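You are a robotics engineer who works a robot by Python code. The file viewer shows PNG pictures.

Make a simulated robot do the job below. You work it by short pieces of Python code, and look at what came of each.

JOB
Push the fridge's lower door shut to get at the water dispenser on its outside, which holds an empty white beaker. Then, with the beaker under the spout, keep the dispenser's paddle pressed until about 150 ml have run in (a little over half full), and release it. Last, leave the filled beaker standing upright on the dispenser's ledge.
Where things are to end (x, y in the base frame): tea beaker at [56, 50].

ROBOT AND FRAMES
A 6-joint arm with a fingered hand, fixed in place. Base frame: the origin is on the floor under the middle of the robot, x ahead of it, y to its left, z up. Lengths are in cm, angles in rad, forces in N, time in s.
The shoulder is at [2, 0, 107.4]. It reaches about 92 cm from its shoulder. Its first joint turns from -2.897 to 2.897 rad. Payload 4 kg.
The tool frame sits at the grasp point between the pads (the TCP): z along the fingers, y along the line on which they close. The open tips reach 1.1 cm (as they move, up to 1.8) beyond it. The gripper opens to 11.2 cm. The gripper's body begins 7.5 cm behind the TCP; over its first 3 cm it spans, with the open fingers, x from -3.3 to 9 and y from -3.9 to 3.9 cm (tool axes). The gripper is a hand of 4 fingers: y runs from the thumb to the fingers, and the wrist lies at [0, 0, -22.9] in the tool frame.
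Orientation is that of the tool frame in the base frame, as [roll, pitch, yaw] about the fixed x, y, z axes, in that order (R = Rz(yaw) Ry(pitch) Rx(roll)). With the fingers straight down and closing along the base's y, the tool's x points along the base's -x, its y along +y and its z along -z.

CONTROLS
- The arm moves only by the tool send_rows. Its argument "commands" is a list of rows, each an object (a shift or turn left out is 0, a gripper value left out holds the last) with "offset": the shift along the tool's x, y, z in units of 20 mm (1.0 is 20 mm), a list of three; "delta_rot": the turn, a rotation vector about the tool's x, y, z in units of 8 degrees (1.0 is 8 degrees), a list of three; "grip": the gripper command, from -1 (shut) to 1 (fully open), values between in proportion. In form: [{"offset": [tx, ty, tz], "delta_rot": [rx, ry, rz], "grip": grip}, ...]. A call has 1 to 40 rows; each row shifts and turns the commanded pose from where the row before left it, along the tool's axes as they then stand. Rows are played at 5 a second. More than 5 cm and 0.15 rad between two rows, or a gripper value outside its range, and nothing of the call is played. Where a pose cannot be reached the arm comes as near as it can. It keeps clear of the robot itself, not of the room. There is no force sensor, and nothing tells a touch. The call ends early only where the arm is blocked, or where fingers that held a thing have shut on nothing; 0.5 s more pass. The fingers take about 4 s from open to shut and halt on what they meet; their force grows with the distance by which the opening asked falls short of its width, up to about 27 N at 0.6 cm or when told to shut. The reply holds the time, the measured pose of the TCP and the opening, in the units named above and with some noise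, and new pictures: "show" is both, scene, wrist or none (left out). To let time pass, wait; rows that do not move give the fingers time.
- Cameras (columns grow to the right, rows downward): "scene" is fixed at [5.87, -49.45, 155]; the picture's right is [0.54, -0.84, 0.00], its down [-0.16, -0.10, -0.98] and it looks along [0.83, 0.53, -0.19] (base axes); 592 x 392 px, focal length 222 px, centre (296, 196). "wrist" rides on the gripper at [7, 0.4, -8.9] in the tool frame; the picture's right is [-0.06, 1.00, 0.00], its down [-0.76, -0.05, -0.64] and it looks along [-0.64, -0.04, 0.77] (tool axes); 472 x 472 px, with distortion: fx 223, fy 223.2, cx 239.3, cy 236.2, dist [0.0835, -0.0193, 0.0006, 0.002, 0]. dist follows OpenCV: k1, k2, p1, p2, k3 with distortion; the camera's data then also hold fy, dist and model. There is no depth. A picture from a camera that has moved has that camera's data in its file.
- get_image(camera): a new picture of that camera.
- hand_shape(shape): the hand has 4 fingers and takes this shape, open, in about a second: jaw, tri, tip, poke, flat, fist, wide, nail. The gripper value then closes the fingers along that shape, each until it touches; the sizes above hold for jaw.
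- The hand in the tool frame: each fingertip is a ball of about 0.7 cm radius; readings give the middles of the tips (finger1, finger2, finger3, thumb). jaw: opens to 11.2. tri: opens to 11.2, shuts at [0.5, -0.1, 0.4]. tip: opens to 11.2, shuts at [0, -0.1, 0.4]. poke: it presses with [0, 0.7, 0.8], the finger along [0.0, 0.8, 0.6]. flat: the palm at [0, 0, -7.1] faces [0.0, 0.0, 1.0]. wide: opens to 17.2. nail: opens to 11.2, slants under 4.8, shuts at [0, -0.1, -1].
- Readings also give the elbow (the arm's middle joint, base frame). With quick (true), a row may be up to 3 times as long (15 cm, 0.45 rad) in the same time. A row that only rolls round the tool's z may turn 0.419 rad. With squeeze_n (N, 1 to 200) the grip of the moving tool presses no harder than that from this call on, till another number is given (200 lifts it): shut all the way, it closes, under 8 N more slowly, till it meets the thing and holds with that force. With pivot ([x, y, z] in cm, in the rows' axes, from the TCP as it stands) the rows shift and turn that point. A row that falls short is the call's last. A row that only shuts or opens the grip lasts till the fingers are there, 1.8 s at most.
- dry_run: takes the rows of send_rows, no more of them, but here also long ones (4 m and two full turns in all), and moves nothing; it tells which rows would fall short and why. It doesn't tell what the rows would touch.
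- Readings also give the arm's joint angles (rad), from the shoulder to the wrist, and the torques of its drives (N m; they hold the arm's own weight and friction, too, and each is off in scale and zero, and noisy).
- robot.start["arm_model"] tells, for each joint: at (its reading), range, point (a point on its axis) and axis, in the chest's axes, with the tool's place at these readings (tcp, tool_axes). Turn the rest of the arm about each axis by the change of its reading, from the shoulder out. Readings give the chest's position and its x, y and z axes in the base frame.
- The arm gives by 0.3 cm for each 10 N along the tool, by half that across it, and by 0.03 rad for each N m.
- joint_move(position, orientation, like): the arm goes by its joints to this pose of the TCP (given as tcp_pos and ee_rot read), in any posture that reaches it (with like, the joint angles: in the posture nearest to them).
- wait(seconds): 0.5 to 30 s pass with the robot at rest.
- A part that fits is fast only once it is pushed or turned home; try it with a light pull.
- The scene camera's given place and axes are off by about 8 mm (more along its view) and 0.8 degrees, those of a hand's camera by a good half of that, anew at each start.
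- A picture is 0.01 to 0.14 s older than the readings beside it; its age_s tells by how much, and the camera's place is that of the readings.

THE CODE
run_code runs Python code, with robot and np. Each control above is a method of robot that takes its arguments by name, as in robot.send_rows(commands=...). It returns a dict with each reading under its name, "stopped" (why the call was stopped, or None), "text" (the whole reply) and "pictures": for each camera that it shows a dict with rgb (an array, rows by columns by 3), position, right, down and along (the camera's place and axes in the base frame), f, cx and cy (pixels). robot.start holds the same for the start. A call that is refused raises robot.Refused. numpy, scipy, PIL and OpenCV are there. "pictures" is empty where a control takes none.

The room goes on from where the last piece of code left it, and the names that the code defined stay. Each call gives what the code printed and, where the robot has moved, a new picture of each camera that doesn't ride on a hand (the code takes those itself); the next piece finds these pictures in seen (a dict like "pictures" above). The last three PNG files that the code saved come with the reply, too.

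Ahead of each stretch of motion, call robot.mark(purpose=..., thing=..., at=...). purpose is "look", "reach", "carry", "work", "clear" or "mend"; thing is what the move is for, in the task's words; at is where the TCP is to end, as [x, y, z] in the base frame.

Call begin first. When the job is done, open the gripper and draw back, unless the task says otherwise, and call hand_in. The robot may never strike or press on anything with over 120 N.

Request:
begin()

```text
The code runs in /workdir/runs/start0.
time: 0.0
tcp_pos: [28.91, 4.35, 129.2]
ee_rot: [-3.14, -0.001, -3.141]
opening: 11.22
shape: jaw
fingertips: [[1.93, 6.18, 0.55], [0.04, 6.22, 0.52], [-1.87, 6.16, 0.49], [0.03, -6.42, 0.27]]
joint angles: [-0.157, -0.164, 0.0, 1.672, 0.0, 1.632, -1.414]
joint torques: [-0.15, -3.56, -0.18, -4.98, -0.01, 0.01, 0.02]
elbow: [-0.53, -0.46, 146.4]
chest position: [0.09, -0.07, 107.41]
chest axes: [[1.0, 0.0, 0.0], [0.0, 1.0, 0.0], [0.0, 0.0, 1.0]]
at 0 s; pictures: scene
```

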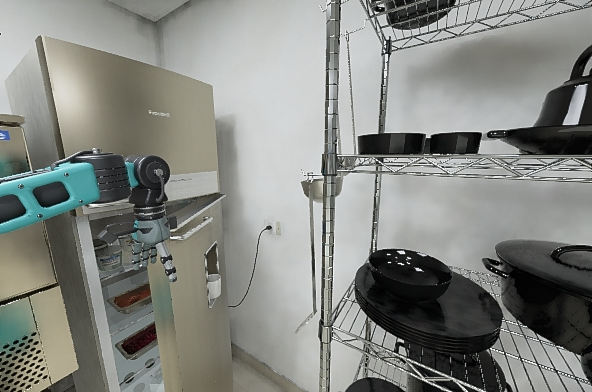

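```python
import numpy as np, cv2
from PIL import Image
print(robot.start.keys())
print(robot.start['arm_model'])
s=robot.get_image(camera='scene'); w=robot.get_image(camera='wrist')
print(s['text']); print(w['text'])
S0=s['pictures']['scene']; W0=w['pictures']['wrist']
print({k:v for k,v in S0.items() if k!='rgb'}); print({k:v for k,v in W0.items() if k!='rgb'})
def save(p,name,box=None,sc=2):
    im=Image.fromarray(p['rgb'] if isinstance(p,dict) else p)
    if box: im=im.crop(box)
    im=im.resize((int(im.width*sc),int(im.height*sc)),Image.LANCZOS); im.save(name)
save(S0,'s0.png',sc=2.5); save(W0,'w0.png'); save(S0,'s0c.png',(60,160,300,392),5)
```

```text
dict_keys(['stopped', 'text', 'time', 'tcp_pos', 'ee_rot', 'opening', 'shape', 'fingertips', 'joint angles', 'joint torques', 'elbow', 'chest position', 'chest axes', 'pictures', 'arm_model'])
{'at': [-0.15708, -0.16336, 0.0, 1.6722, -0.0007, 1.63223, -1.41302], 'range': [[-2.86234, 2.86234], [-1.46608, 2.05949], [0.0, 0.0], [0.03491, 2.56563], [-1.46608, 1.46608], [-2.00713, 2.00713], [-3.00197, 3.00197]], 'point': [[2.0, 0.0, -16.47], [2.0, 0.0, 0.0], [0.13, -0.3, 11.5], [-0.61, -0.41, 38.94], [21.23, 3.05, 44.04], [28.89, 4.27, 44.52], [28.89, 4.27, 37.52]], 'axis': [[0.0, 0.0, -1.0], [-0.1565, 0.9877, 0.0], [0.0, 0.0, 0.0], [-0.1565, 0.9877, 0.0], [0.0611, 0.0097, -0.9981], [-0.1571, 0.9876, 0.0], [0.0004, 0.0, -1.0]], 'slides': [False, False, False, False, False, False, False], 'tcp': [28.9, 4.27, 21.65], 'tool_axes': [[-1.0, 0.0, -0.0004], [0.0, 1.0, 0.0], [0.0004, 0.0, -1.0]]}
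taken
taken
{'position': array([  5.87, -49.45, 155.  ]), 'right': array([ 0.5371, -0.8435,  0.    ]), 'down': array([-0.1608, -0.1024, -0.9817]), 'along': array([ 0.828 ,  0.5273, -0.1907]), 'f': 221.7, 'cx': 296.0, 'cy': 196.0, 'age_s': 0.082}
{'position': array([ 21.87,   4.68, 138.01]), 'right': array([6.41e-02, 9.98e-01, 1.00e-04]), 'down': array([ 0.7661, -0.0492,  0.6408]), 'along': array([ 0.6395, -0.041 , -0.7677]), 'f': 223.0, 'cx': 239.3, 'cy': 236.2, 'fy': 223.2, 'dist': array([ 0.0835, -0.0193,  0.0006,  0.002 ,  0.    ]), 'model': 'radial', 'age_s': 0.027}
at 0 s; pictures: s0.png, w0.png, s0c.png
```

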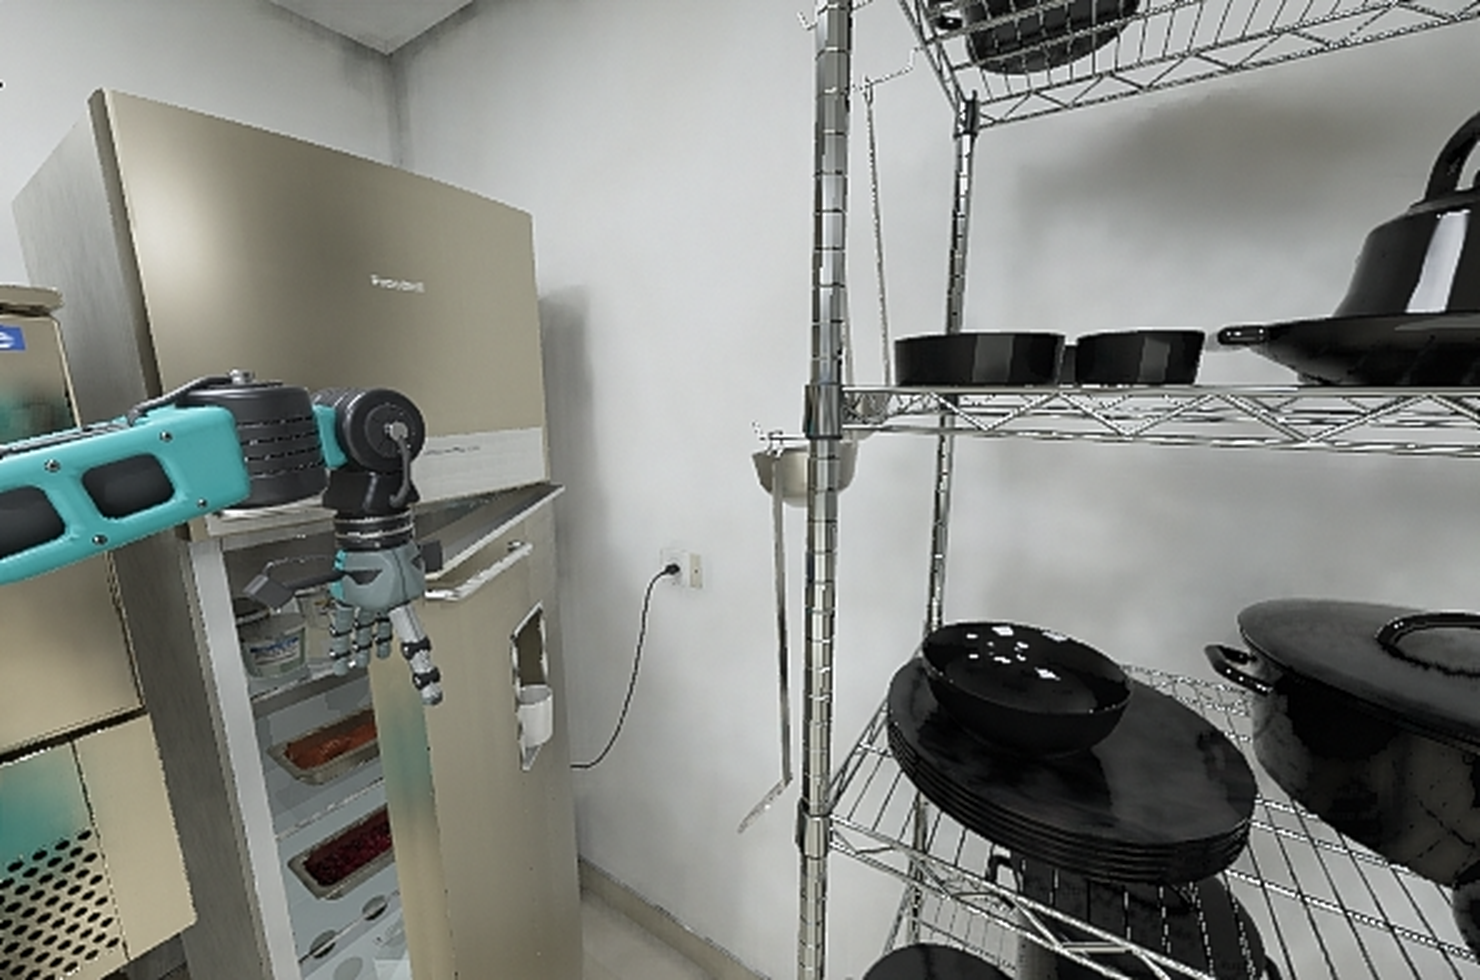

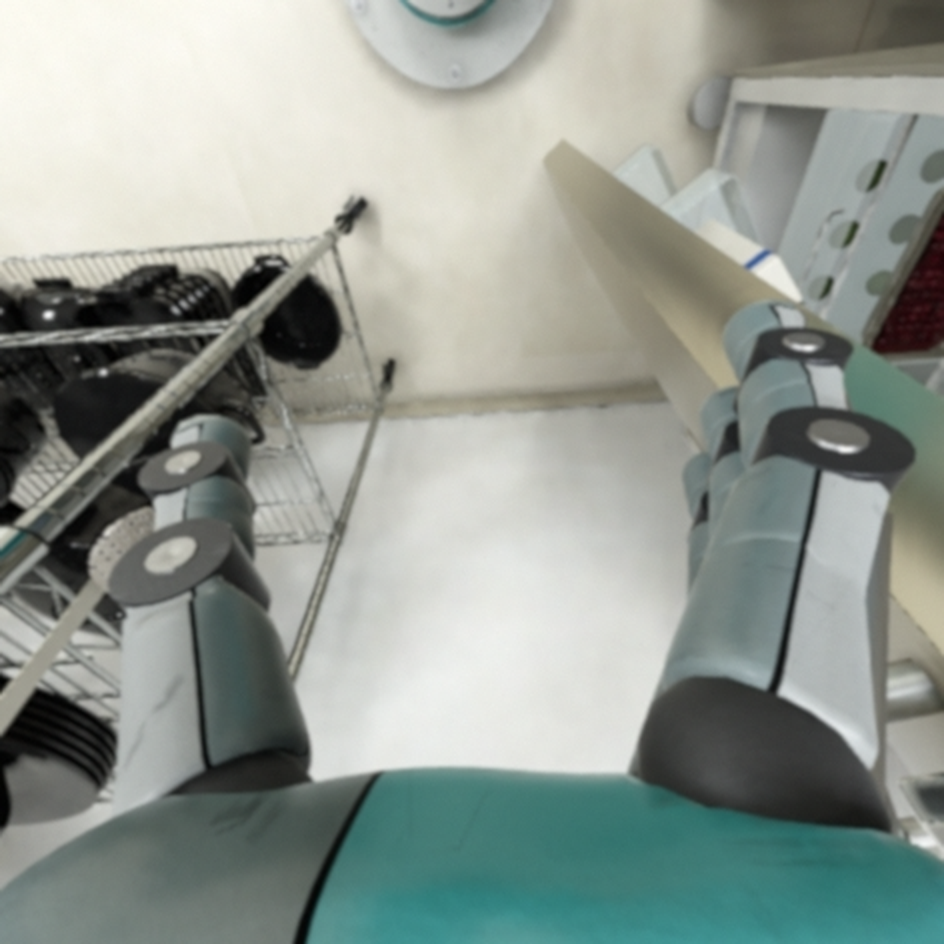

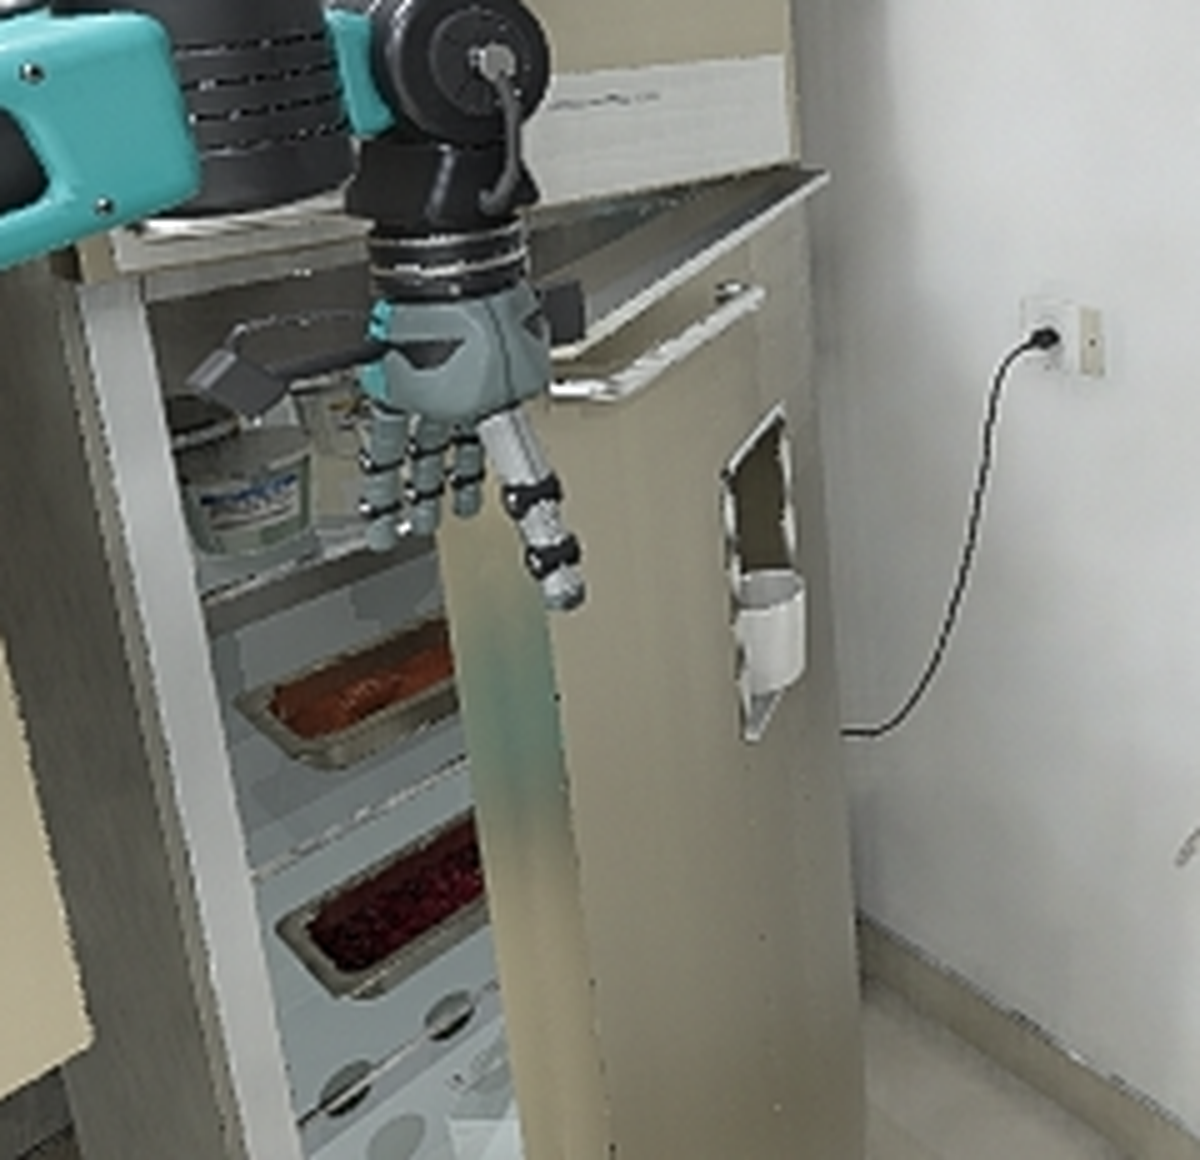

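```python
from scipy.spatial.transform import Rotation as Rot
def ray(p,u,v):
    if 'dist' in p:
        K=np.array([[p['f'],0,p['cx']],[0,p['fy'],p['cy']],[0,0,1]])
        x,y=cv2.undistortPoints(np.array([[[u,v]]],float),K,np.array(p['dist']))[0,0]
    else:
        x=(u-p['cx'])/p['f']; y=(v-p['cy'])/p['f']
    d=p['along']+x*p['right']+y*p['down']
    return np.array(p['position']),d/np.linalg.norm(d)
def proj(p,X):
    X=np.atleast_2d(np.array(X,float))-p['position']
    c=np.stack([X@p['right'],X@p['down'],X@p['along']],1)
    if 'dist' in p:
        K=np.array([[p['f'],0,p['cx']],[0,p['fy'],p['cy']],[0,0,1]])
        return cv2.projectPoints(c,np.zeros(3),np.zeros(3),K,np.array(p['dist']))[0][:,0]
    return np.stack([p['cx']+p['f']*c[:,0]/c[:,2],p['cy']+p['f']*c[:,1]/c[:,2]],1)
def hit(p,u,v,ax,val):
    o,d=ray(p,u,v); return o+d*(val-o[ax])/d[ax]
def tri(*obs):
    A=np.zeros((3,3));b=np.zeros(3);rs=[]
    for p,u,v in obs:
        o,d=ray(p,u,v);M=np.eye(3)-np.outer(d,d);A+=M;b+=M@o;rs.append((o,M))
    X=np.linalg.solve(A,b)
    return X.round(2),[round(float(np.linalg.norm(M@(X-o))),2) for o,M in rs]
def xy(a,b):
    o1,d1=ray(*a);o2,d2=ray(*b)
    t=np.linalg.solve(np.stack([d1[:2],-d2[:2]],1),(o2-o1)[:2]); return (o1+t[0]*d1).round(1),(o2+t[1]*d2).round(1)
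print('outer free edge',xy((S0,171,296),(W0,272.5,80)),xy((S0,181,380),(W0,355,187)))
print('inner free edge',xy((S0,148,272),(W0,281.5,70)),xy((S0,164,380),(W0,465,195)))
print('hinge outer',xy((S0,226,196),(W0,328,190)))
print('body left front',xy((S0,77,218),(W0,366,39)))
for y in (46,48,50,52):
    print(y,[hit(S0,u,v,1,y).round(1) for u,v in [(42,36),(212.5,85),(219,192),(83,215)]])
save(W0,'w0c.png',(250,0,472,472),3)
```

```text
outer free edge (array([ 40.7,  24.1, 106.3]), array([ 40.7,  24.1, -34.9])) (array([39.1, 20.7, 74.8]), array([ 39.1,  20.7, 107.3]))
inner free edge (array([ 37.9,  32.1, 114.3]), array([ 37.9,  32.1, -54.1])) (array([37.1, 29.2, 71.3]), array([ 37.1,  29.2, 114.4]))
hinge outer (array([ 91.7,  54. , 130.2]), array([91.7, 54. , 14.7]))
body left front (array([ 24.2,  38.7, 136.2]), array([24.2, 38.7, 54.6]))
46 [array([ 25.9,  46. , 186.5]), array([ 81.1,  46. , 187. ]), array([ 80.7,  46. , 134.9]), array([ 27.3,  46. , 135.3])]
48 [array([ 26.3,  48. , 187.2]), array([ 82.7,  48. , 187.7]), array([ 82.2,  48. , 134.5]), array([ 27.7,  48. , 134.8])]
50 [array([ 26.7,  50. , 187.8]), array([ 84.2,  50. , 188.4]), array([ 83.8,  50. , 134.1]), array([ 28.2,  50. , 134.4])]
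52 [array([ 27.1,  52. , 188.5]), array([ 85.8,  52. , 189. ]), array([ 85.4,  52. , 133.7]), array([ 28.6,  52. , 134. ])]
at 0 s; pictures: w0c.png
```

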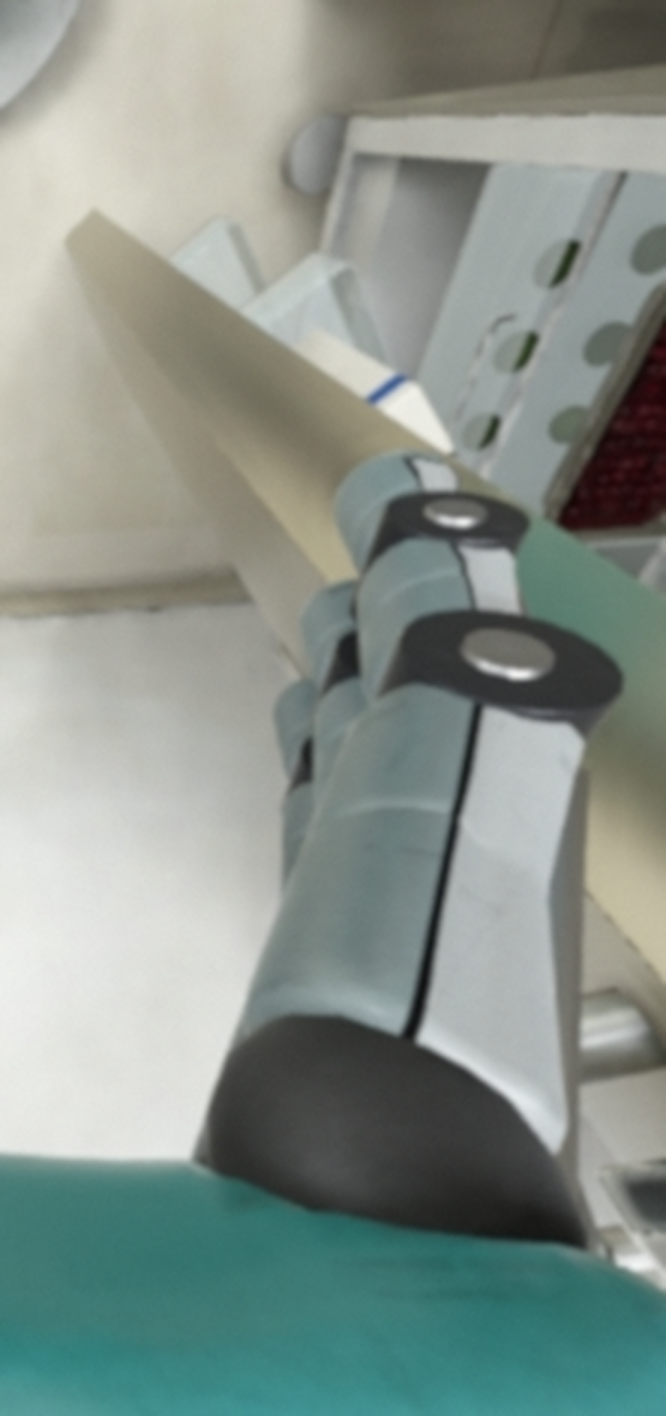

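```python
from scipy.optimize import least_squares
AM=robot.start['arm_model']; q0=np.array(AM['at']); RNG=np.array(AM['range']); CH=np.array([0,0,107.4])
def fk(q,full=False):
    R=np.eye(3);t=np.zeros(3);pts=[]
    for i in range(7):
        a=np.array(AM['axis'][i]);p=np.array(AM['point'][i])
        pts.append(R@p+t+CH)
        if np.linalg.norm(a)<.5: continue
        Ri=Rot.from_rotvec(a/np.linalg.norm(a)*(q[i]-q0[i])).as_matrix()
        t=t+R@(p-Ri@p);R=R@Ri
    P=R@np.array(AM['tcp'])+t+CH;Rt=R@np.array(AM['tool_axes']).T
    return (P,Rt,np.array(pts)) if full else (P,Rt)
IDX=[0,1,3,4,5,6]
def ik(P,R,qi):
    def f(x):
        q=np.zeros(7);q[IDX]=x;p,r=fk(q)
        return np.r_[p-P,30*Rot.from_matrix(r@R.T).as_rotvec()]
    s=least_squares(f,np.clip(np.array(qi)[IDX],RNG[IDX,0]+1e-4,RNG[IDX,1]-1e-4),bounds=(RNG[IDX,0],RNG[IDX,1]))
    q=np.zeros(7);q[IDX]=s.x;return q,np.linalg.norm(s.fun)
def ori(az,pitch,roll=0):
    az,pitch,roll=np.radians([az,pitch,roll])
    z=np.array([np.cos(az)*np.cos(pitch),np.sin(az)*np.cos(pitch),-np.sin(pitch)])
    x=np.array([np.cos(az)*np.sin(pitch),np.sin(az)*np.sin(pitch),np.cos(pitch)])
    return np.stack([x,np.cross(z,x),z],1)@Rot.from_rotvec([0,0,roll]).as_matrix()
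np.set_printoptions(precision=2,suppress=True,linewidth=160)
def allik(P,R,n=20):
    rs=np.random.RandomState(0);out=[]
    for k in range(n):
        q,e=ik(np.array(P,float),R,rs.uniform(RNG[:,0],RNG[:,1]))
        if e<.05 and not any(np.abs(q-o).max()<.05 for o in out): out.append(q)
    return out
for P,a in [((46,22,115),(70,20,0)),((46,22,115),(70,0,0)),((37,48,115),(80,10,0)),((56,50,105),(90,0,0)),((56,50,105),(90,20,0)),((56,50,105),(75,10,0))]:
    print(P,a);[print('   ',q,fk(q,True)[2][3]) for q in allik(P,ori(*a))]
R0=Rot.from_euler('xyz',robot.start['ee_rot']).as_matrix();P0=np.array(robot.start['tcp_pos'])
tips=P0+np.array(robot.start['fingertips'])@R0.T
print(proj(S0,tips),proj(W0,tips))
# door plane
A=np.array([38.7,20.5]);B=hit(S0,226,195.5,2,133.5);print(B)
def hitplane(p,u,v,A,B):
    o,d=ray(p,u,v);n=np.array([-(B[1]-A[1]),B[0]-A[0],0]);return o+d*(np.r_[A[:2],0]-o)@n/(d@n) if False else o+d*((np.r_[A[:2],0]-o)@n)/(d@n)
B=hit(S0,226,195.5,1,47.)
for nm,uv in dict(top_h=(226,195.5),top_f=(171,231),n_tl=(205,255),n_tr=(216,241),n_bl=(210,308),handle=(171,238)).items(): print(nm,hitplane(S0,*uv,A,B))
save(S0,'s0c.png',(190,230,240,320),12)
```

```text
(46, 22, 115) (70, 20, 0)
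    [ 0.15  0.4   0.    2.14 -1.17  0.04  0.63] [ 20.4   -2.72 141.71]
(46, 22, 115) (70, 0, 0)
(37, 48, 115) (80, 10, 0)
    [-0.53  0.51  0.    2.06 -0.99 -0.46  0.77] [ 21.28  11.34 139.39]
(56, 50, 105) (90, 0, 0)
    [-0.34  1.24  0.    0.96 -1.29 -0.2   0.97] [ 37.77  12.72 116.46]
(56, 50, 105) (90, 20, 0)
    [-0.37  1.09  0.    0.99 -1.08  0.13  1.1 ] [ 35.63  13.17 122.21]
(56, 50, 105) (75, 10, 0)
    [-0.42  0.98  0.    1.41 -0.95 -0.34  0.93] [ 33.37  13.9  126.01]
[[135.22 262.93]
 [143.68 259.69]
 [151.96 256.7 ]
 [171.13 273.04]] [[378.52 182.53]
 [366.41 217.85]
 [354.97 246.54]
 [117.4  234.17]]
[ 81.01  41.1  133.5 ]
top_h [ 85.91  47.   132.1 ]
top_f [ 42.33  22.54 129.78]
n_tl [ 60.85  32.93 111.  ]
n_tr [ 71.36  38.84 112.54]
n_bl [61.29 33.18 84.32]
handle [ 41.98  22.34 127.5 ]
at 0 s; pictures: s0c.png
```

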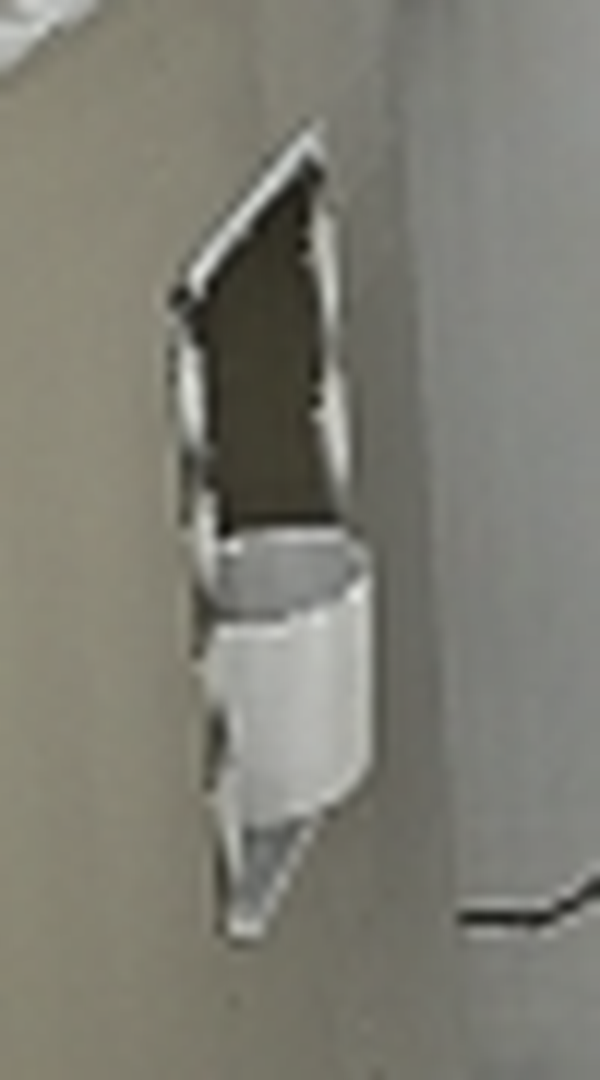

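```python
state={'P':P0.copy(),'R':R0.copy(),'q':np.array(robot.start['joint angles'])}
LOG=[]
def upd(r):
    state['Pm']=np.array(r['tcp_pos']);state['Rm']=Rot.from_euler('xyz',r['ee_rot']).as_matrix();state['q']=np.array(r['joint angles']);state['r']=r;LOG.append(r)
    print('t',r['time'],'stopped',r['stopped'],'tcp',r['tcp_pos'],'rot',r['ee_rot'],'open',r['opening'],'\n q',r['joint angles'],'tau',r['joint torques'])
def mkrows(poses,P=None,R=None,grips=None):
    P=state['P'] if P is None else P;R=state['R'] if R is None else R;rows=[]
    for i,(p,r) in enumerate(poses):
        d=R.T@(np.array(p)-P);w=Rot.from_matrix(R.T@r).as_rotvec()
        row={'offset':[float(x) for x in d/2],'delta_rot':[float(x) for x in np.degrees(w)/8]}
        if grips is not None and grips[i] is not None: row['grip']=float(grips[i])
        rows.append(row);P=np.array(p);R=r
    return rows
def play(poses,grips=None,show='both',**kw):
    r=robot.send_rows(commands=mkrows(poses,grips=grips),show=show,**kw);upd(r)
    if r['stopped'] is None: state['P']=np.array(poses[-1][0],float);state['R']=poses[-1][1]
    else: print(r['text']);state['P']=state['Pm'];state['R']=state['Rm']
    print(' err',state['Pm']-state['P'],np.degrees(Rot.from_matrix(state['Rm']@state['R'].T).as_rotvec()))
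    return r
HP=np.array([[0,0,1],[3.3,7,1],[-3.3,7,1],[0,-7,1],[9.5,3,-8],[9.5,-3,-8],[0,0,-22.9]])
nout=np.array([0.5,-0.866,0]);A3=np.array([38.,20.,0])
Pg=np.array([47,15.5,110.]);Rg=ori(62,25)
qg=allik(Pg,Rg);print(qg);qg=qg[0]
for s in np.linspace(0,1,11):
    q=q0+(qg-q0)*s;P,R,pts=fk(q,True);H=P+HP@R.T
    print(round(s,1),P,'clear',((H-A3)@nout).min().round(1),'wrist',pts[5],pts[4])
print('post',hit(W0,178,104,2,0),xy((S0,328,300),(W0,178,104)))
```

```text
[array([ 0.28,  0.43,  0.  ,  2.24, -1.09,  0.02,  0.51])]
0.0 [ 28.9    4.27 129.05] clear 1.4 wrist [ 28.89   4.27 151.92] [ 21.23   3.05 151.44]
0.1 [ 32.64   4.61 125.66] clear 2.4 wrist [ 31.65   4.25 148.51] [ 24.08   2.53 148.93]
0.2 [ 35.79   5.36 122.21] clear 2.9 wrist [ 33.96   3.95 144.96] [ 26.62   1.75 146.25]
0.3 [ 38.33   6.51 118.83] clear 3.0 wrist [ 35.8    3.43 141.35] [ 28.82   0.74 143.43]
0.4 [ 40.28   8.   115.71] clear 2.9 wrist [ 37.18   2.73 137.75] [ 30.65  -0.45 140.51]
0.5 [ 41.73   9.73 113.05] clear 2.8 wrist [ 38.1    1.9  134.23] [ 32.1   -1.78 137.53]
0.6 [ 42.82  11.56 111.02] clear 3.0 wrist [ 38.6    1.   130.86] [ 33.17  -3.2  134.52]
0.7 [ 43.72  13.29 109.72] clear 2.7 wrist [ 38.71   0.05 127.68] [ 33.87  -4.67 131.52]
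0.8 [ 44.63  14.68 109.18] clear 3.0 wrist [ 38.49  -0.91 124.74] [ 34.2   -6.15 128.56]
0.9 [ 45.69  15.5  109.34] clear 2.4 wrist [ 37.99  -1.87 122.06] [ 34.18  -7.6  125.67]
1.0 [ 47.   15.5 110. ] clear 2.0 wrist [ 37.27  -2.8  119.67] [ 33.83  -8.98 122.88]
post [ 43.85 -29.33   0.  ] (array([ 45.8, -32.3, 123.7]), array([ 45.8, -32.3, -12. ]))
at 0 s; pictures: none, as the robot has not moved
```

```python
def prof(n,a=0.25):
    t=(np.arange(n)+.5)/n;v=np.minimum(1,np.minimum(t,1-t)/a);return np.cumsum(v)/v.sum()
Pg=np.array([48,15,110.]);Rg=ori(64,25)
qg,e=ik(Pg,Rg,qg);print(qg,e)
poses=[fk(q0+(qg-q0)*s) for s in prof(22,.18)];poses[-1]=(Pg,Rg)
grips=list(np.linspace(.85,-1,22))
rows=mkrows(poses,grips=grips);print(max(np.linalg.norm(r['delta_rot']) for r in rows)*np.radians(8))
d=robot.dry_run(commands=rows);print(d['text'])
```

```text
[ 0.29  0.46  0.    2.17 -1.11  0.07  0.52] 3.880862764956506e-14
0.17863756301863834
every row is in reach
fingertips at the last pose, as now bent (base frame): [[54.1, 13.4, 111.4], [53.8, 12.6, 109.7], [53.4, 11.9, 108.0], [42.4, 18.0, 109.8]]
at 0 s; pictures: scene
```

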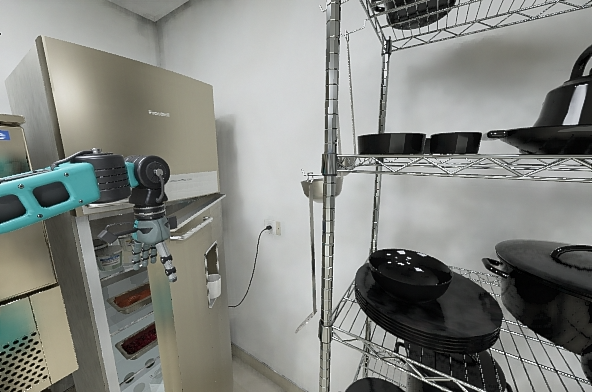

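```python
n=28
poses=[fk(q0+(qg-q0)*s) for s in prof(n,.17)];poses[-1]=(Pg,Rg)
grips=list(np.clip(np.linspace(.85,-1.6,n),-1,1))
robot.mark(purpose='reach',thing="fridge's lower door",at=list(Pg))
r=play(poses,grips)
S1=r['pictures']['scene'];W1=r['pictures']['wrist'];r1=r
save(W1,'w1.png');save(S1,'s1c.png',(60,160,300,392),4)
```

```text
t 6.1 stopped None tcp [47.97, 14.97, 109.92] rot [3.141, -1.136, 1.117] open 0.0 
 q [0.288, 0.468, 0.0, 2.18, -1.112, 0.066, 0.515] tau [-0.61, -11.52, -0.15, -3.01, -2.01, -0.41, 0.03]
 err [-0.03 -0.03 -0.08] [ 0.07 -0.05 -0.03]
at 6 s; pictures: scene, w1.png, s1c.png
```

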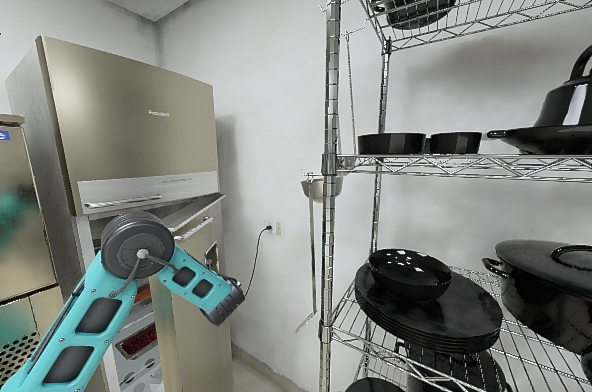

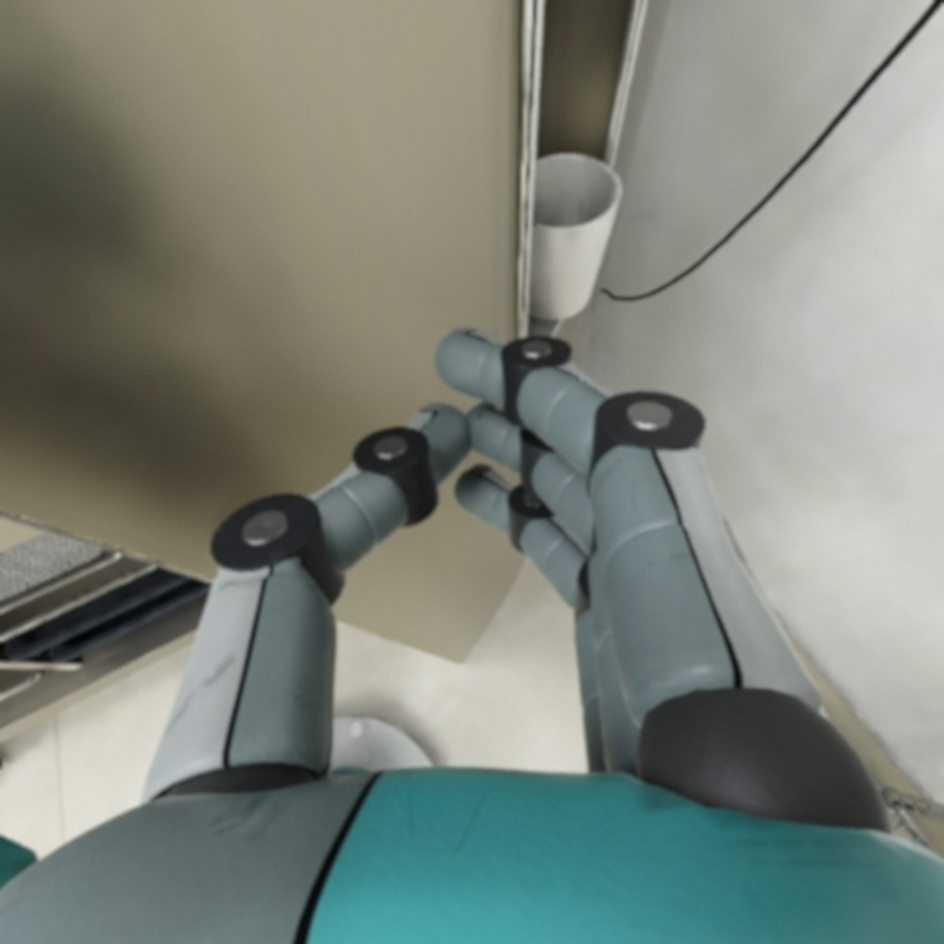

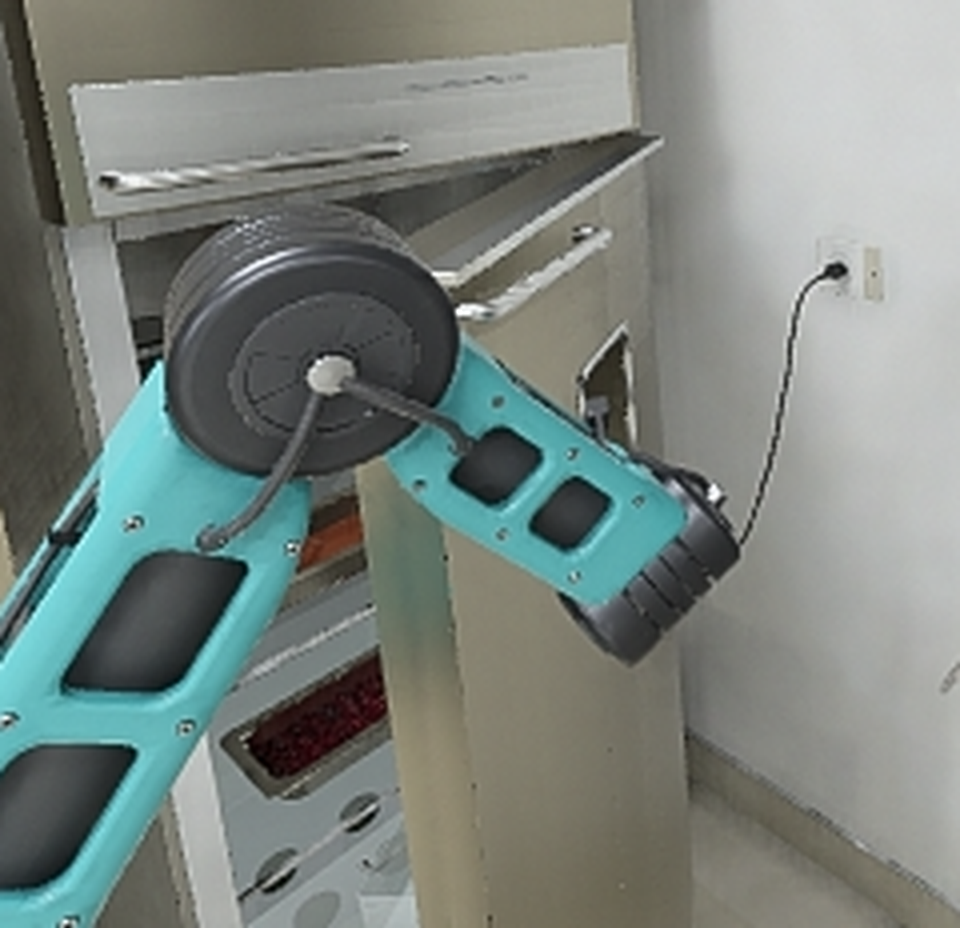

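```python
print('free edge',xy((W1,0,256.5),(W0,471,324)),xy((W1,100,289),(W0,355,187)))
print('bottom corner',tri((W1,231,331),(W0,272.5,80)))
def rotcam(p,w):
    q=dict(p);R=Rot.from_rotvec(w).as_matrix()
    for k in('right','down','along'): q[k]=R@p[k]
    return q
print('beaker rim right',tri((W1,310,92),(S0,221,276.5)))
print('plug cord end',tri((W1,315,149),(S0,233,306.5)))
print('niche left',xy((W1,261,50),(S0,205.5,262)),'right',xy((W1,318,30),(S0,218,255)))
for z in (5,8,11): print(hit(W0,328,190,2,z),hit(W0,272.5,80,2,z),hit(W1,231,331,2,z),hit(W1,262,281,2,z),hit(W0,366,39,2,z))
save(S0,'s0c.png',(120,230,200,300),12)
save(S1,'s1c.png',(60,160,240,260),7)
```

```text
free edge (array([ 37.5,  19.1, 110.1]), array([ 37.5,  19.1, 129.5])) (array([ 37.4,  19.2, 102.5]), array([ 37.4,  19.2, 110.3]))
bottom corner (array([ 38.17,  21.09, -11.3 ]), [0.36, 0.36])
beaker rim right (array([78.73, 45.98, 88.15]), [0.7, 0.7])
plug cord end (array([95.81, 56.41, 55.26]), [2.02, 2.02])
niche left (array([ 49.1,  15.3, 116.9]), array([ 49.1,  15.3, 117.8])) right (array([ 74.6,  42.4, 100.9]), array([ 74.6,  42.4, 102.9]))
[97.17 57.85  5.  ] [36.33 19.62  5.  ] [39.21 19.43  5.  ] [63.89 32.79  5.  ] [25.67 59.    5.  ]
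[95.48 56.65  8.  ] [36.   19.28  8.  ] [39.39 19.19  8.  ] [63.43 32.2   8.  ] [25.58 57.77  8.  ]
[93.78 55.45 11.  ] [35.68 18.94 11.  ] [39.57 18.95 11.  ] [62.96 31.62 11.  ] [25.5  56.55 11.  ]
at 6 s; pictures: s0c.png, s1c.png
```

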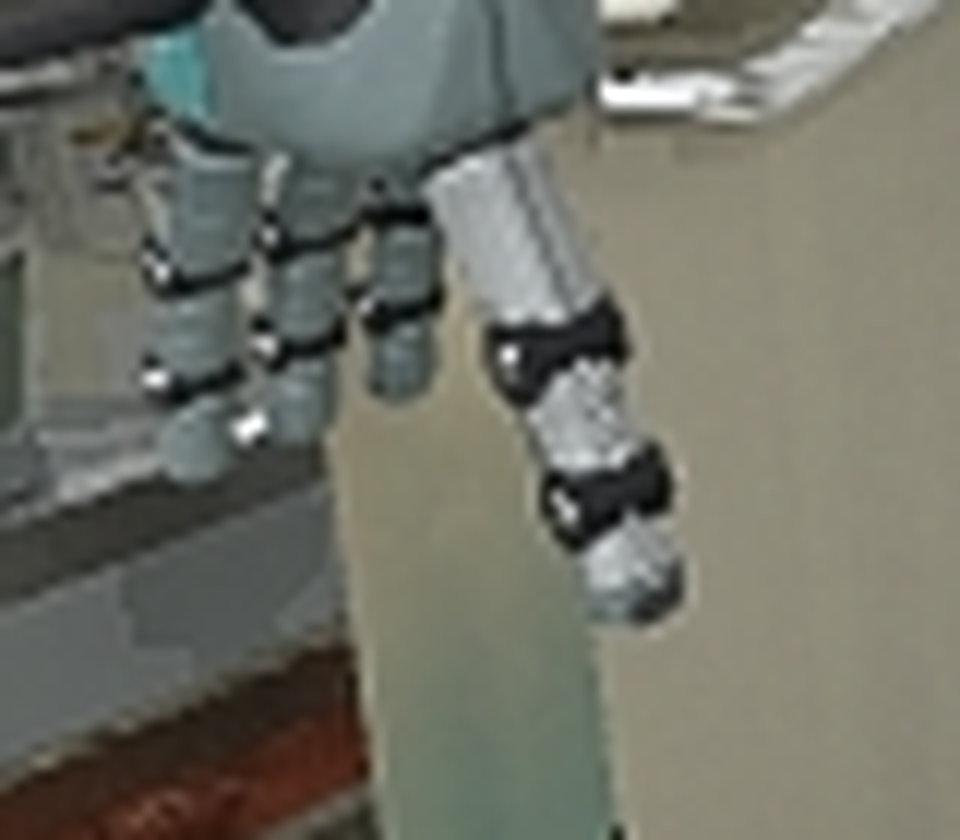

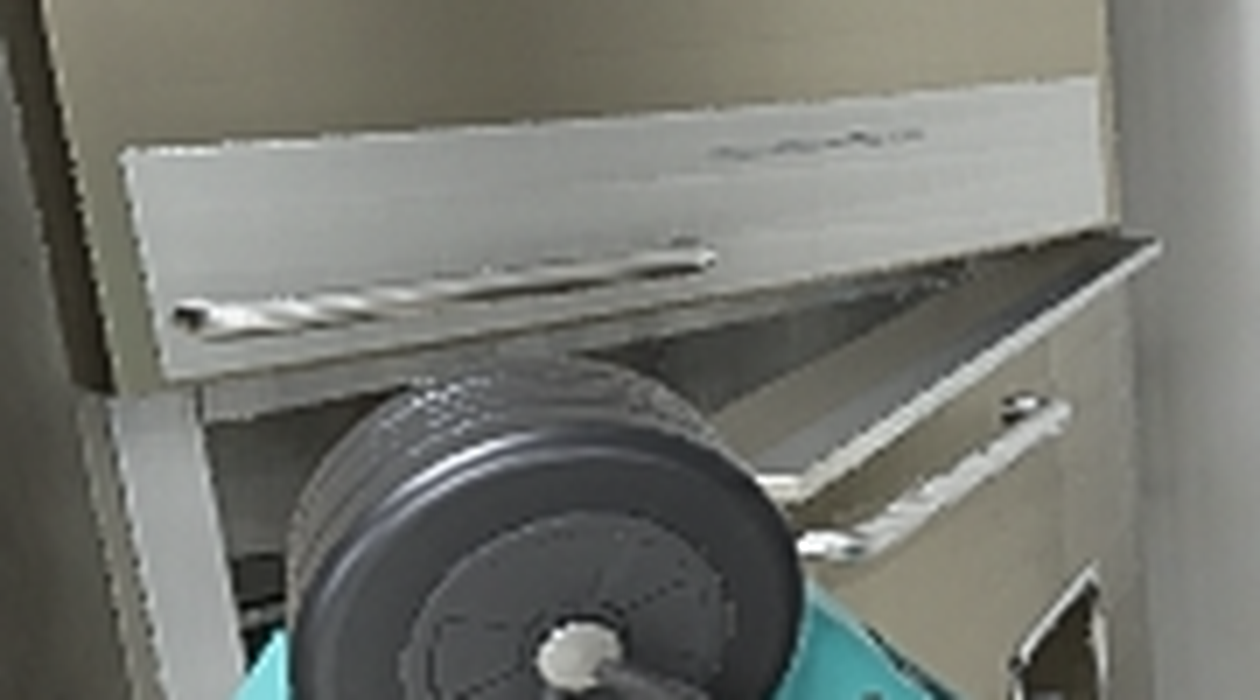

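```python
def scam(p,c):
    q=rotcam(p,c[:3]);q['position']=p['position']+c[3:6];return q
def wcam(p,c):
    B=np.stack([p['right'],p['down'],p['along']],1)
    q=rotcam(p,B@c[:3]);q['position']=p['position']+B@c[3:6];return q
def lineres(p,uv,X,dv):
    o,d=ray(p,*uv);n=np.cross(np.array(X)-o,dv);return 222*d@n/np.linalg.norm(n)
def Rz(a): return Rot.from_rotvec([0,0,a]).as_matrix()
tips1=state['Pm']+np.array(r1['fingertips'])@state['Rm'].T
print(r1['fingertips'],proj(W1,tips1))
def resid(x):
    cs,cw=x[:6],x[6:12];hx,hy,yaw,Wd,th,ang,zt,zb,zu=x[12:]
    s=scam(S0,cs);w0=wcam(W0,cw);w1=wcam(W1,cw);H=np.array([hx,hy,0]);Z=[0,0,1]
    U=lambda a,b,z:H+Rz(yaw)@[a,b,z];D=lambda a,b,z:H+Rz(yaw+ang)@[a,b,z]
    o=[cs[:3]/.012,cs[3:]/.8,cw[:3]/.007,cw[3:]/.4]
    o.append((proj(s,tips)-[[136.1,267.1],[145,264.3],[153,261],[172.7,278]]).ravel())
    o.append((proj(s,[U(-Wd,-th,zu),U(0,-th,zu),U(0,-th,zt+1),U(-Wd,-th,zt+1),D(0,-th,zt)])-[[41,35.5],[212.8,85],[219.7,192.3],[76,216.5],[226,194.7]]).ravel())
    o.append((proj(w0,[D(-Wd,-th,zb),D(-Wd,0,zb)])-[[272,80],[281.5,70]]).ravel()/1.5)
    o.append((proj(w1,[D(-Wd,-th,zb)])-[[231,331]]).ravel()/1.5)
    E=D(-Wd,-th,0);E2=D(-Wd,0,0)
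    o.append([lineres(s,(171.5,296),E,Z),lineres(s,(181,380),E,Z),lineres(w1,(0,256.5),E,Z),lineres(w1,(100,289),E,Z),lineres(w0,(471,324),E,Z),lineres(w0,(355,187),E,Z),
      lineres(s,(148.3,272),E2,Z),lineres(s,(164,380),E2,Z),lineres(w0,(465,195),E2,Z),lineres(w1,(262,281),D(0,-th,zb),Rz(yaw+ang)[:,0]),lineres(w0,(328,190),D(0,-th,zb),Rz(yaw+ang)[:,0]),lineres(s,(232.3,385),D(0,-th,0),Z),lineres(w1,(336,2),D(0,-th,0),Z),lineres(w1,(297,165),D(0,-th,0),Z)])
    return np.concatenate([np.ravel(a) for a in o])
sol=least_squares(resid,np.r_[np.zeros(12),87,56,0,60,6,.55,134,6,190],loss='soft_l1')
np.set_printoptions(precision=3);print(sol.x);print(sol.fun.round(1));print(np.sqrt(np.diag(np.linalg.inv(sol.jac.T@sol.jac))))
```

```text
[[1.88, 0.08, 0.33], [-0.01, 0.54, 0.45], [-1.87, 0.1, 0.46], [0.01, -0.64, 0.37]] [[239.73 191.42]
 [250.91 222.83]
 [244.11 249.51]
 [227.91 224.65]]
[  0.003  -0.005   0.02    1.281   0.762   0.375  -0.003  -0.006   0.004   0.202   0.009   0.2    80.184  53.912  -0.023  54.669   6.131   0.597 134.484
  -1.91  187.984]
[ 0.2 -0.4  1.6  1.6  1.   0.5 -0.4 -0.9  0.6  0.5  0.   0.5  0.6  0.   0.4 -0.5  0.8 -0.3 -0.4  0.3  0.3  0.  -0.3 -0.2 -0.3  0.6 -0.2  0.2 -2.2 -1.  -1.2
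 -0.  -0.3  0.2  0.1  1.6  0.6  0.4  0.  -0.3  0.1 -0.4  0.1  0.8 -0.1  3.2  0.9 -2.2 -1.7 -0.1]
[0.008 0.004 0.008 0.587 0.959 0.648 0.004 0.005 0.007 0.391 0.369 0.406 0.974 0.966 0.025 1.08  0.22  0.022 0.531 6.136 1.117]
at 6 s; pictures: none, as the robot has not moved
```

```python
np.set_printoptions(precision=2)
from scipy.interpolate import CubicSpline,PchipInterpolator
def spl(keys,ss):
    K=np.array(keys,float);d=np.r_[0,np.cumsum(np.linalg.norm(np.diff(K[:,:3],axis=0),axis=1))]
    f=PchipInterpolator(d/d[-1],K);return [(f(s)[:3],ori(*f(s)[3:])) for s in ss]
def chk(poses,step=3):
    q=state['q'].copy()
    for i,(p,r) in enumerate(poses):
        q,e=ik(p,r,q)
        if i%step==0 or i==len(poses)-1 or e>.05: print(i,p,q,round(e,2),'elbow',fk(q,True)[2][3])
keys=[(48,15,110,64,25,0),(46.8,23,110,76,24,0),(42.8,29.5,110,82,21,0),(39.8,36.3,110,85,18,0),(37.8,43.5,110,85,15,0)]
v=np.r_[.5,1,1.3,1.3,1.1,.8,.6,.6,.6,.6,.6,.7,.8,.9,[1.]*16,.8,.7,.6,.5,.3];ss=np.cumsum(v)/v.sum();print(len(v),v.sum())
poses=spl(keys,ss);chk(poses)
```

```text
35 30.300000000000004
0 [ 47.99  15.53 110.  ] [ 0.27  0.47  0.    2.16 -1.11  0.08  0.53] 0.0 elbow [ 22.07  -5.65 140.39]
3 [ 47.62  19.25 110.  ] [ 0.19  0.5   0.    2.11 -1.13  0.11  0.54] 0.0 elbow [ 23.47  -4.18 139.73]
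6 [ 47.12  21.68 110.  ] [ 0.14  0.52  0.    2.08 -1.14  0.11  0.55] 0.0 elbow [ 24.2   -3.11 139.35]
9 [ 46.69  23.36 110.  ] [ 0.1   0.53  0.    2.07 -1.15  0.11  0.56] 0.0 elbow [ 24.59  -2.31 139.14]
12 [ 45.77  25.2  110.  ] [ 0.06  0.53  0.    2.07 -1.15  0.09  0.55] 0.0 elbow [ 24.82  -1.44 139.03]
15 [ 43.99  27.64 110.  ] [ 0.01  0.53  0.    2.1  -1.16  0.06  0.52] 0.0 elbow [ 24.88  -0.25 139.02]
18 [ 42.41  30.26 110.  ] [-0.05  0.53  0.    2.13 -1.17  0.01  0.51] 0.0 elbow [ 24.98   1.15 138.93]
21 [ 41.11  33.   110.  ] [-0.12  0.54  0.    2.13 -1.17 -0.04  0.51] 0.0 elbow [ 25.15   2.73 138.7 ]
24 [ 39.97  35.82 110.  ] [-0.19  0.56  0.    2.14 -1.16 -0.1   0.52] 0.0 elbow [ 25.23   4.45 138.45]
27 [ 39.03  38.69 110.  ] [-0.27  0.57  0.    2.13 -1.15 -0.17  0.53] 0.0 elbow [ 25.14   6.3  138.19]
30 [ 38.27  41.42 110.  ] [-0.34  0.58  0.    2.12 -1.13 -0.24  0.56] 0.0 elbow [ 25.03   8.09 137.85]
33 [ 37.86  43.2  110.  ] [-0.38  0.59  0.    2.1  -1.11 -0.28  0.58] 0.0 elbow [ 24.96   9.27 137.57]
34 [ 37.8  43.5 110. ] [-0.39  0.59  0.    2.09 -1.11 -0.29  0.59] 0.0 elbow [ 24.95   9.46 137.52]
at 6 s; pictures: none, as the robot has not moved
```

```python
robot.mark(purpose='work',thing="fridge's lower door",at=[37.8,43.5,110])
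r=play(poses);r2=r
S2=r['pictures']['scene'];W2=r['pictures']['wrist'];print(r['fingertips'])
save(W2,'w2.png');save(S2,'s2c.png',(40,160,280,392),4)
```

```text
t 13.6 stopped None tcp [37.82, 43.41, 109.91] rot [-3.142, -1.309, 1.487] open 0.0 
 q [-0.389, 0.597, 0.0, 2.089, -1.11, -0.284, 0.586] tau [-0.51, -13.36, -0.04, -3.0, -1.99, -0.61, 0.04]
 err [ 0.02 -0.09 -0.09] [-0.   -0.01  0.18]
[[1.88, 0.08, 0.33], [-0.01, 0.54, 0.45], [-1.87, 0.1, 0.46], [0.06, -0.57, 0.11]]
at 14 s; pictures: scene, w2.png, s2c.png
```

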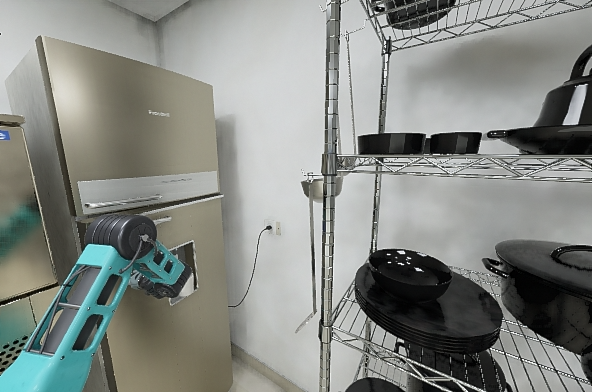

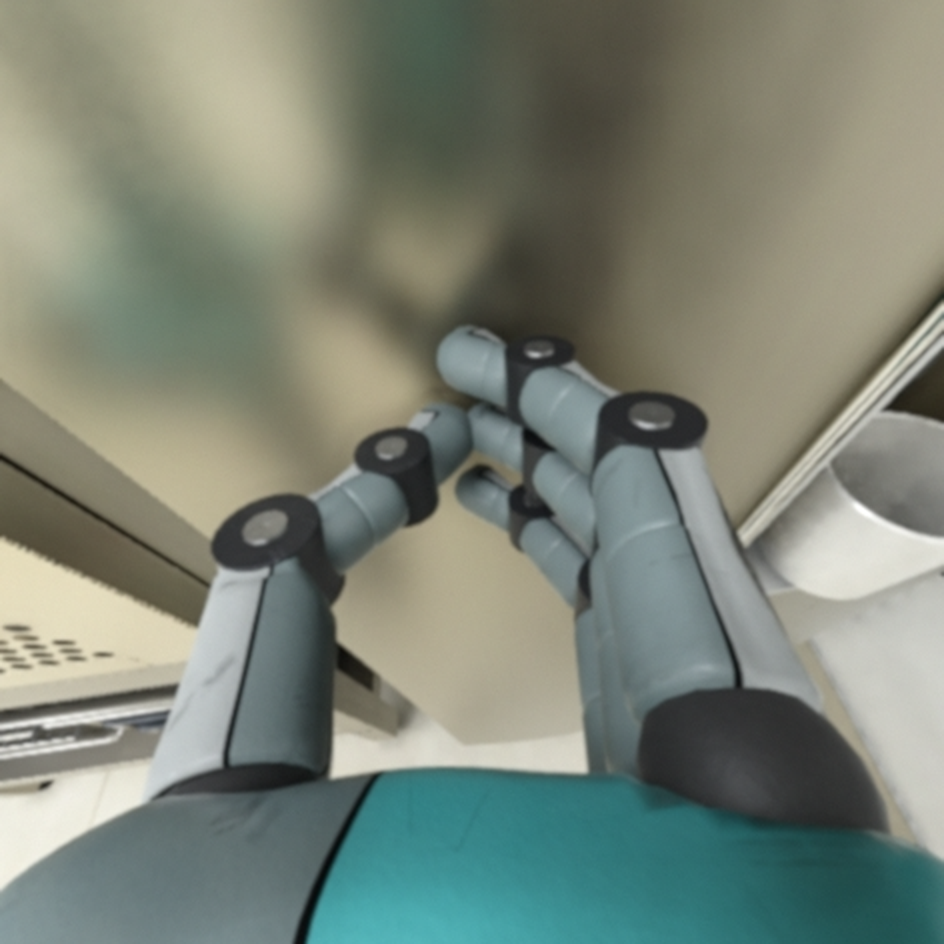

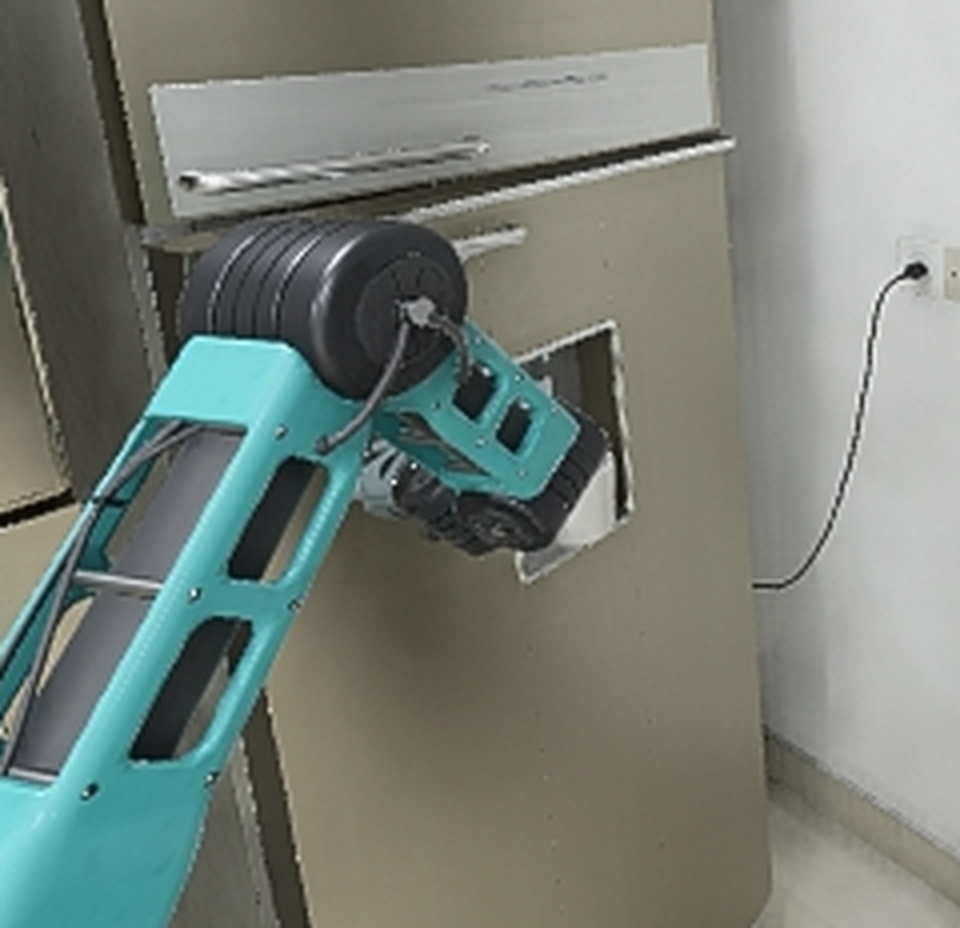

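```python
def avg(cam,n=6):
    ps=[robot.get_image(camera=cam)['pictures'][cam] for i in range(n)];p=dict(ps[-1])
    p['rgb']=np.mean([a['rgb'].astype(float) for a in ps],0).round().astype(np.uint8)
    for k in('position','right','down','along'): p[k]=np.mean([a[k] for a in ps],0)
    return p
S2=avg('scene');W2=avg('wrist')
save(S2,'a.png',(60,195,120,245),16);save(S2,'b.png',(130,175,240,235),12)
print('free edge ray',[hit(W2,0,190,1,y) for y in (42,43,44,45,46)])
print('inner edge ray',[hit(W2,0,226,0,x) for x in (24,25,26)])
print('body ray',[hit(W2,0,231,0,x) for x in (24,25,26)])
print('niche left',[hit(W2,369,268,1,y) for y in (45,46,47,48)])
print('bottom edge',hit(W2,232,372,2,5),hit(W2,293,368,2,5))
```

```text
free edge ray [array([ 31.71,  42.  , 115.15]), array([ 30.54,  43.  , 114.38]), array([ 29.37,  44.  , 113.61]), array([ 28.2 ,  45.  , 112.84]), array([ 27.03,  46.  , 112.07])]
inner edge ray [array([ 24.  ,  46.67, 109.04]), array([ 25.  ,  45.95, 109.78]), array([ 26.  ,  45.24, 110.51])]
body ray [array([ 24.  ,  46.41, 108.9 ]), array([ 25.  ,  45.71, 109.65]), array([ 26.  ,  45.01, 110.39])]
niche left [array([ 48.82,  45.  , 100.38]), array([50.18, 46.  , 98.09]), array([51.53, 47.  , 95.79]), array([52.89, 48.  , 93.5 ])]
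bottom edge [28.27 46.5   5.  ] [54.47 45.38  5.  ]
at 14 s; pictures: a.png, b.png
```

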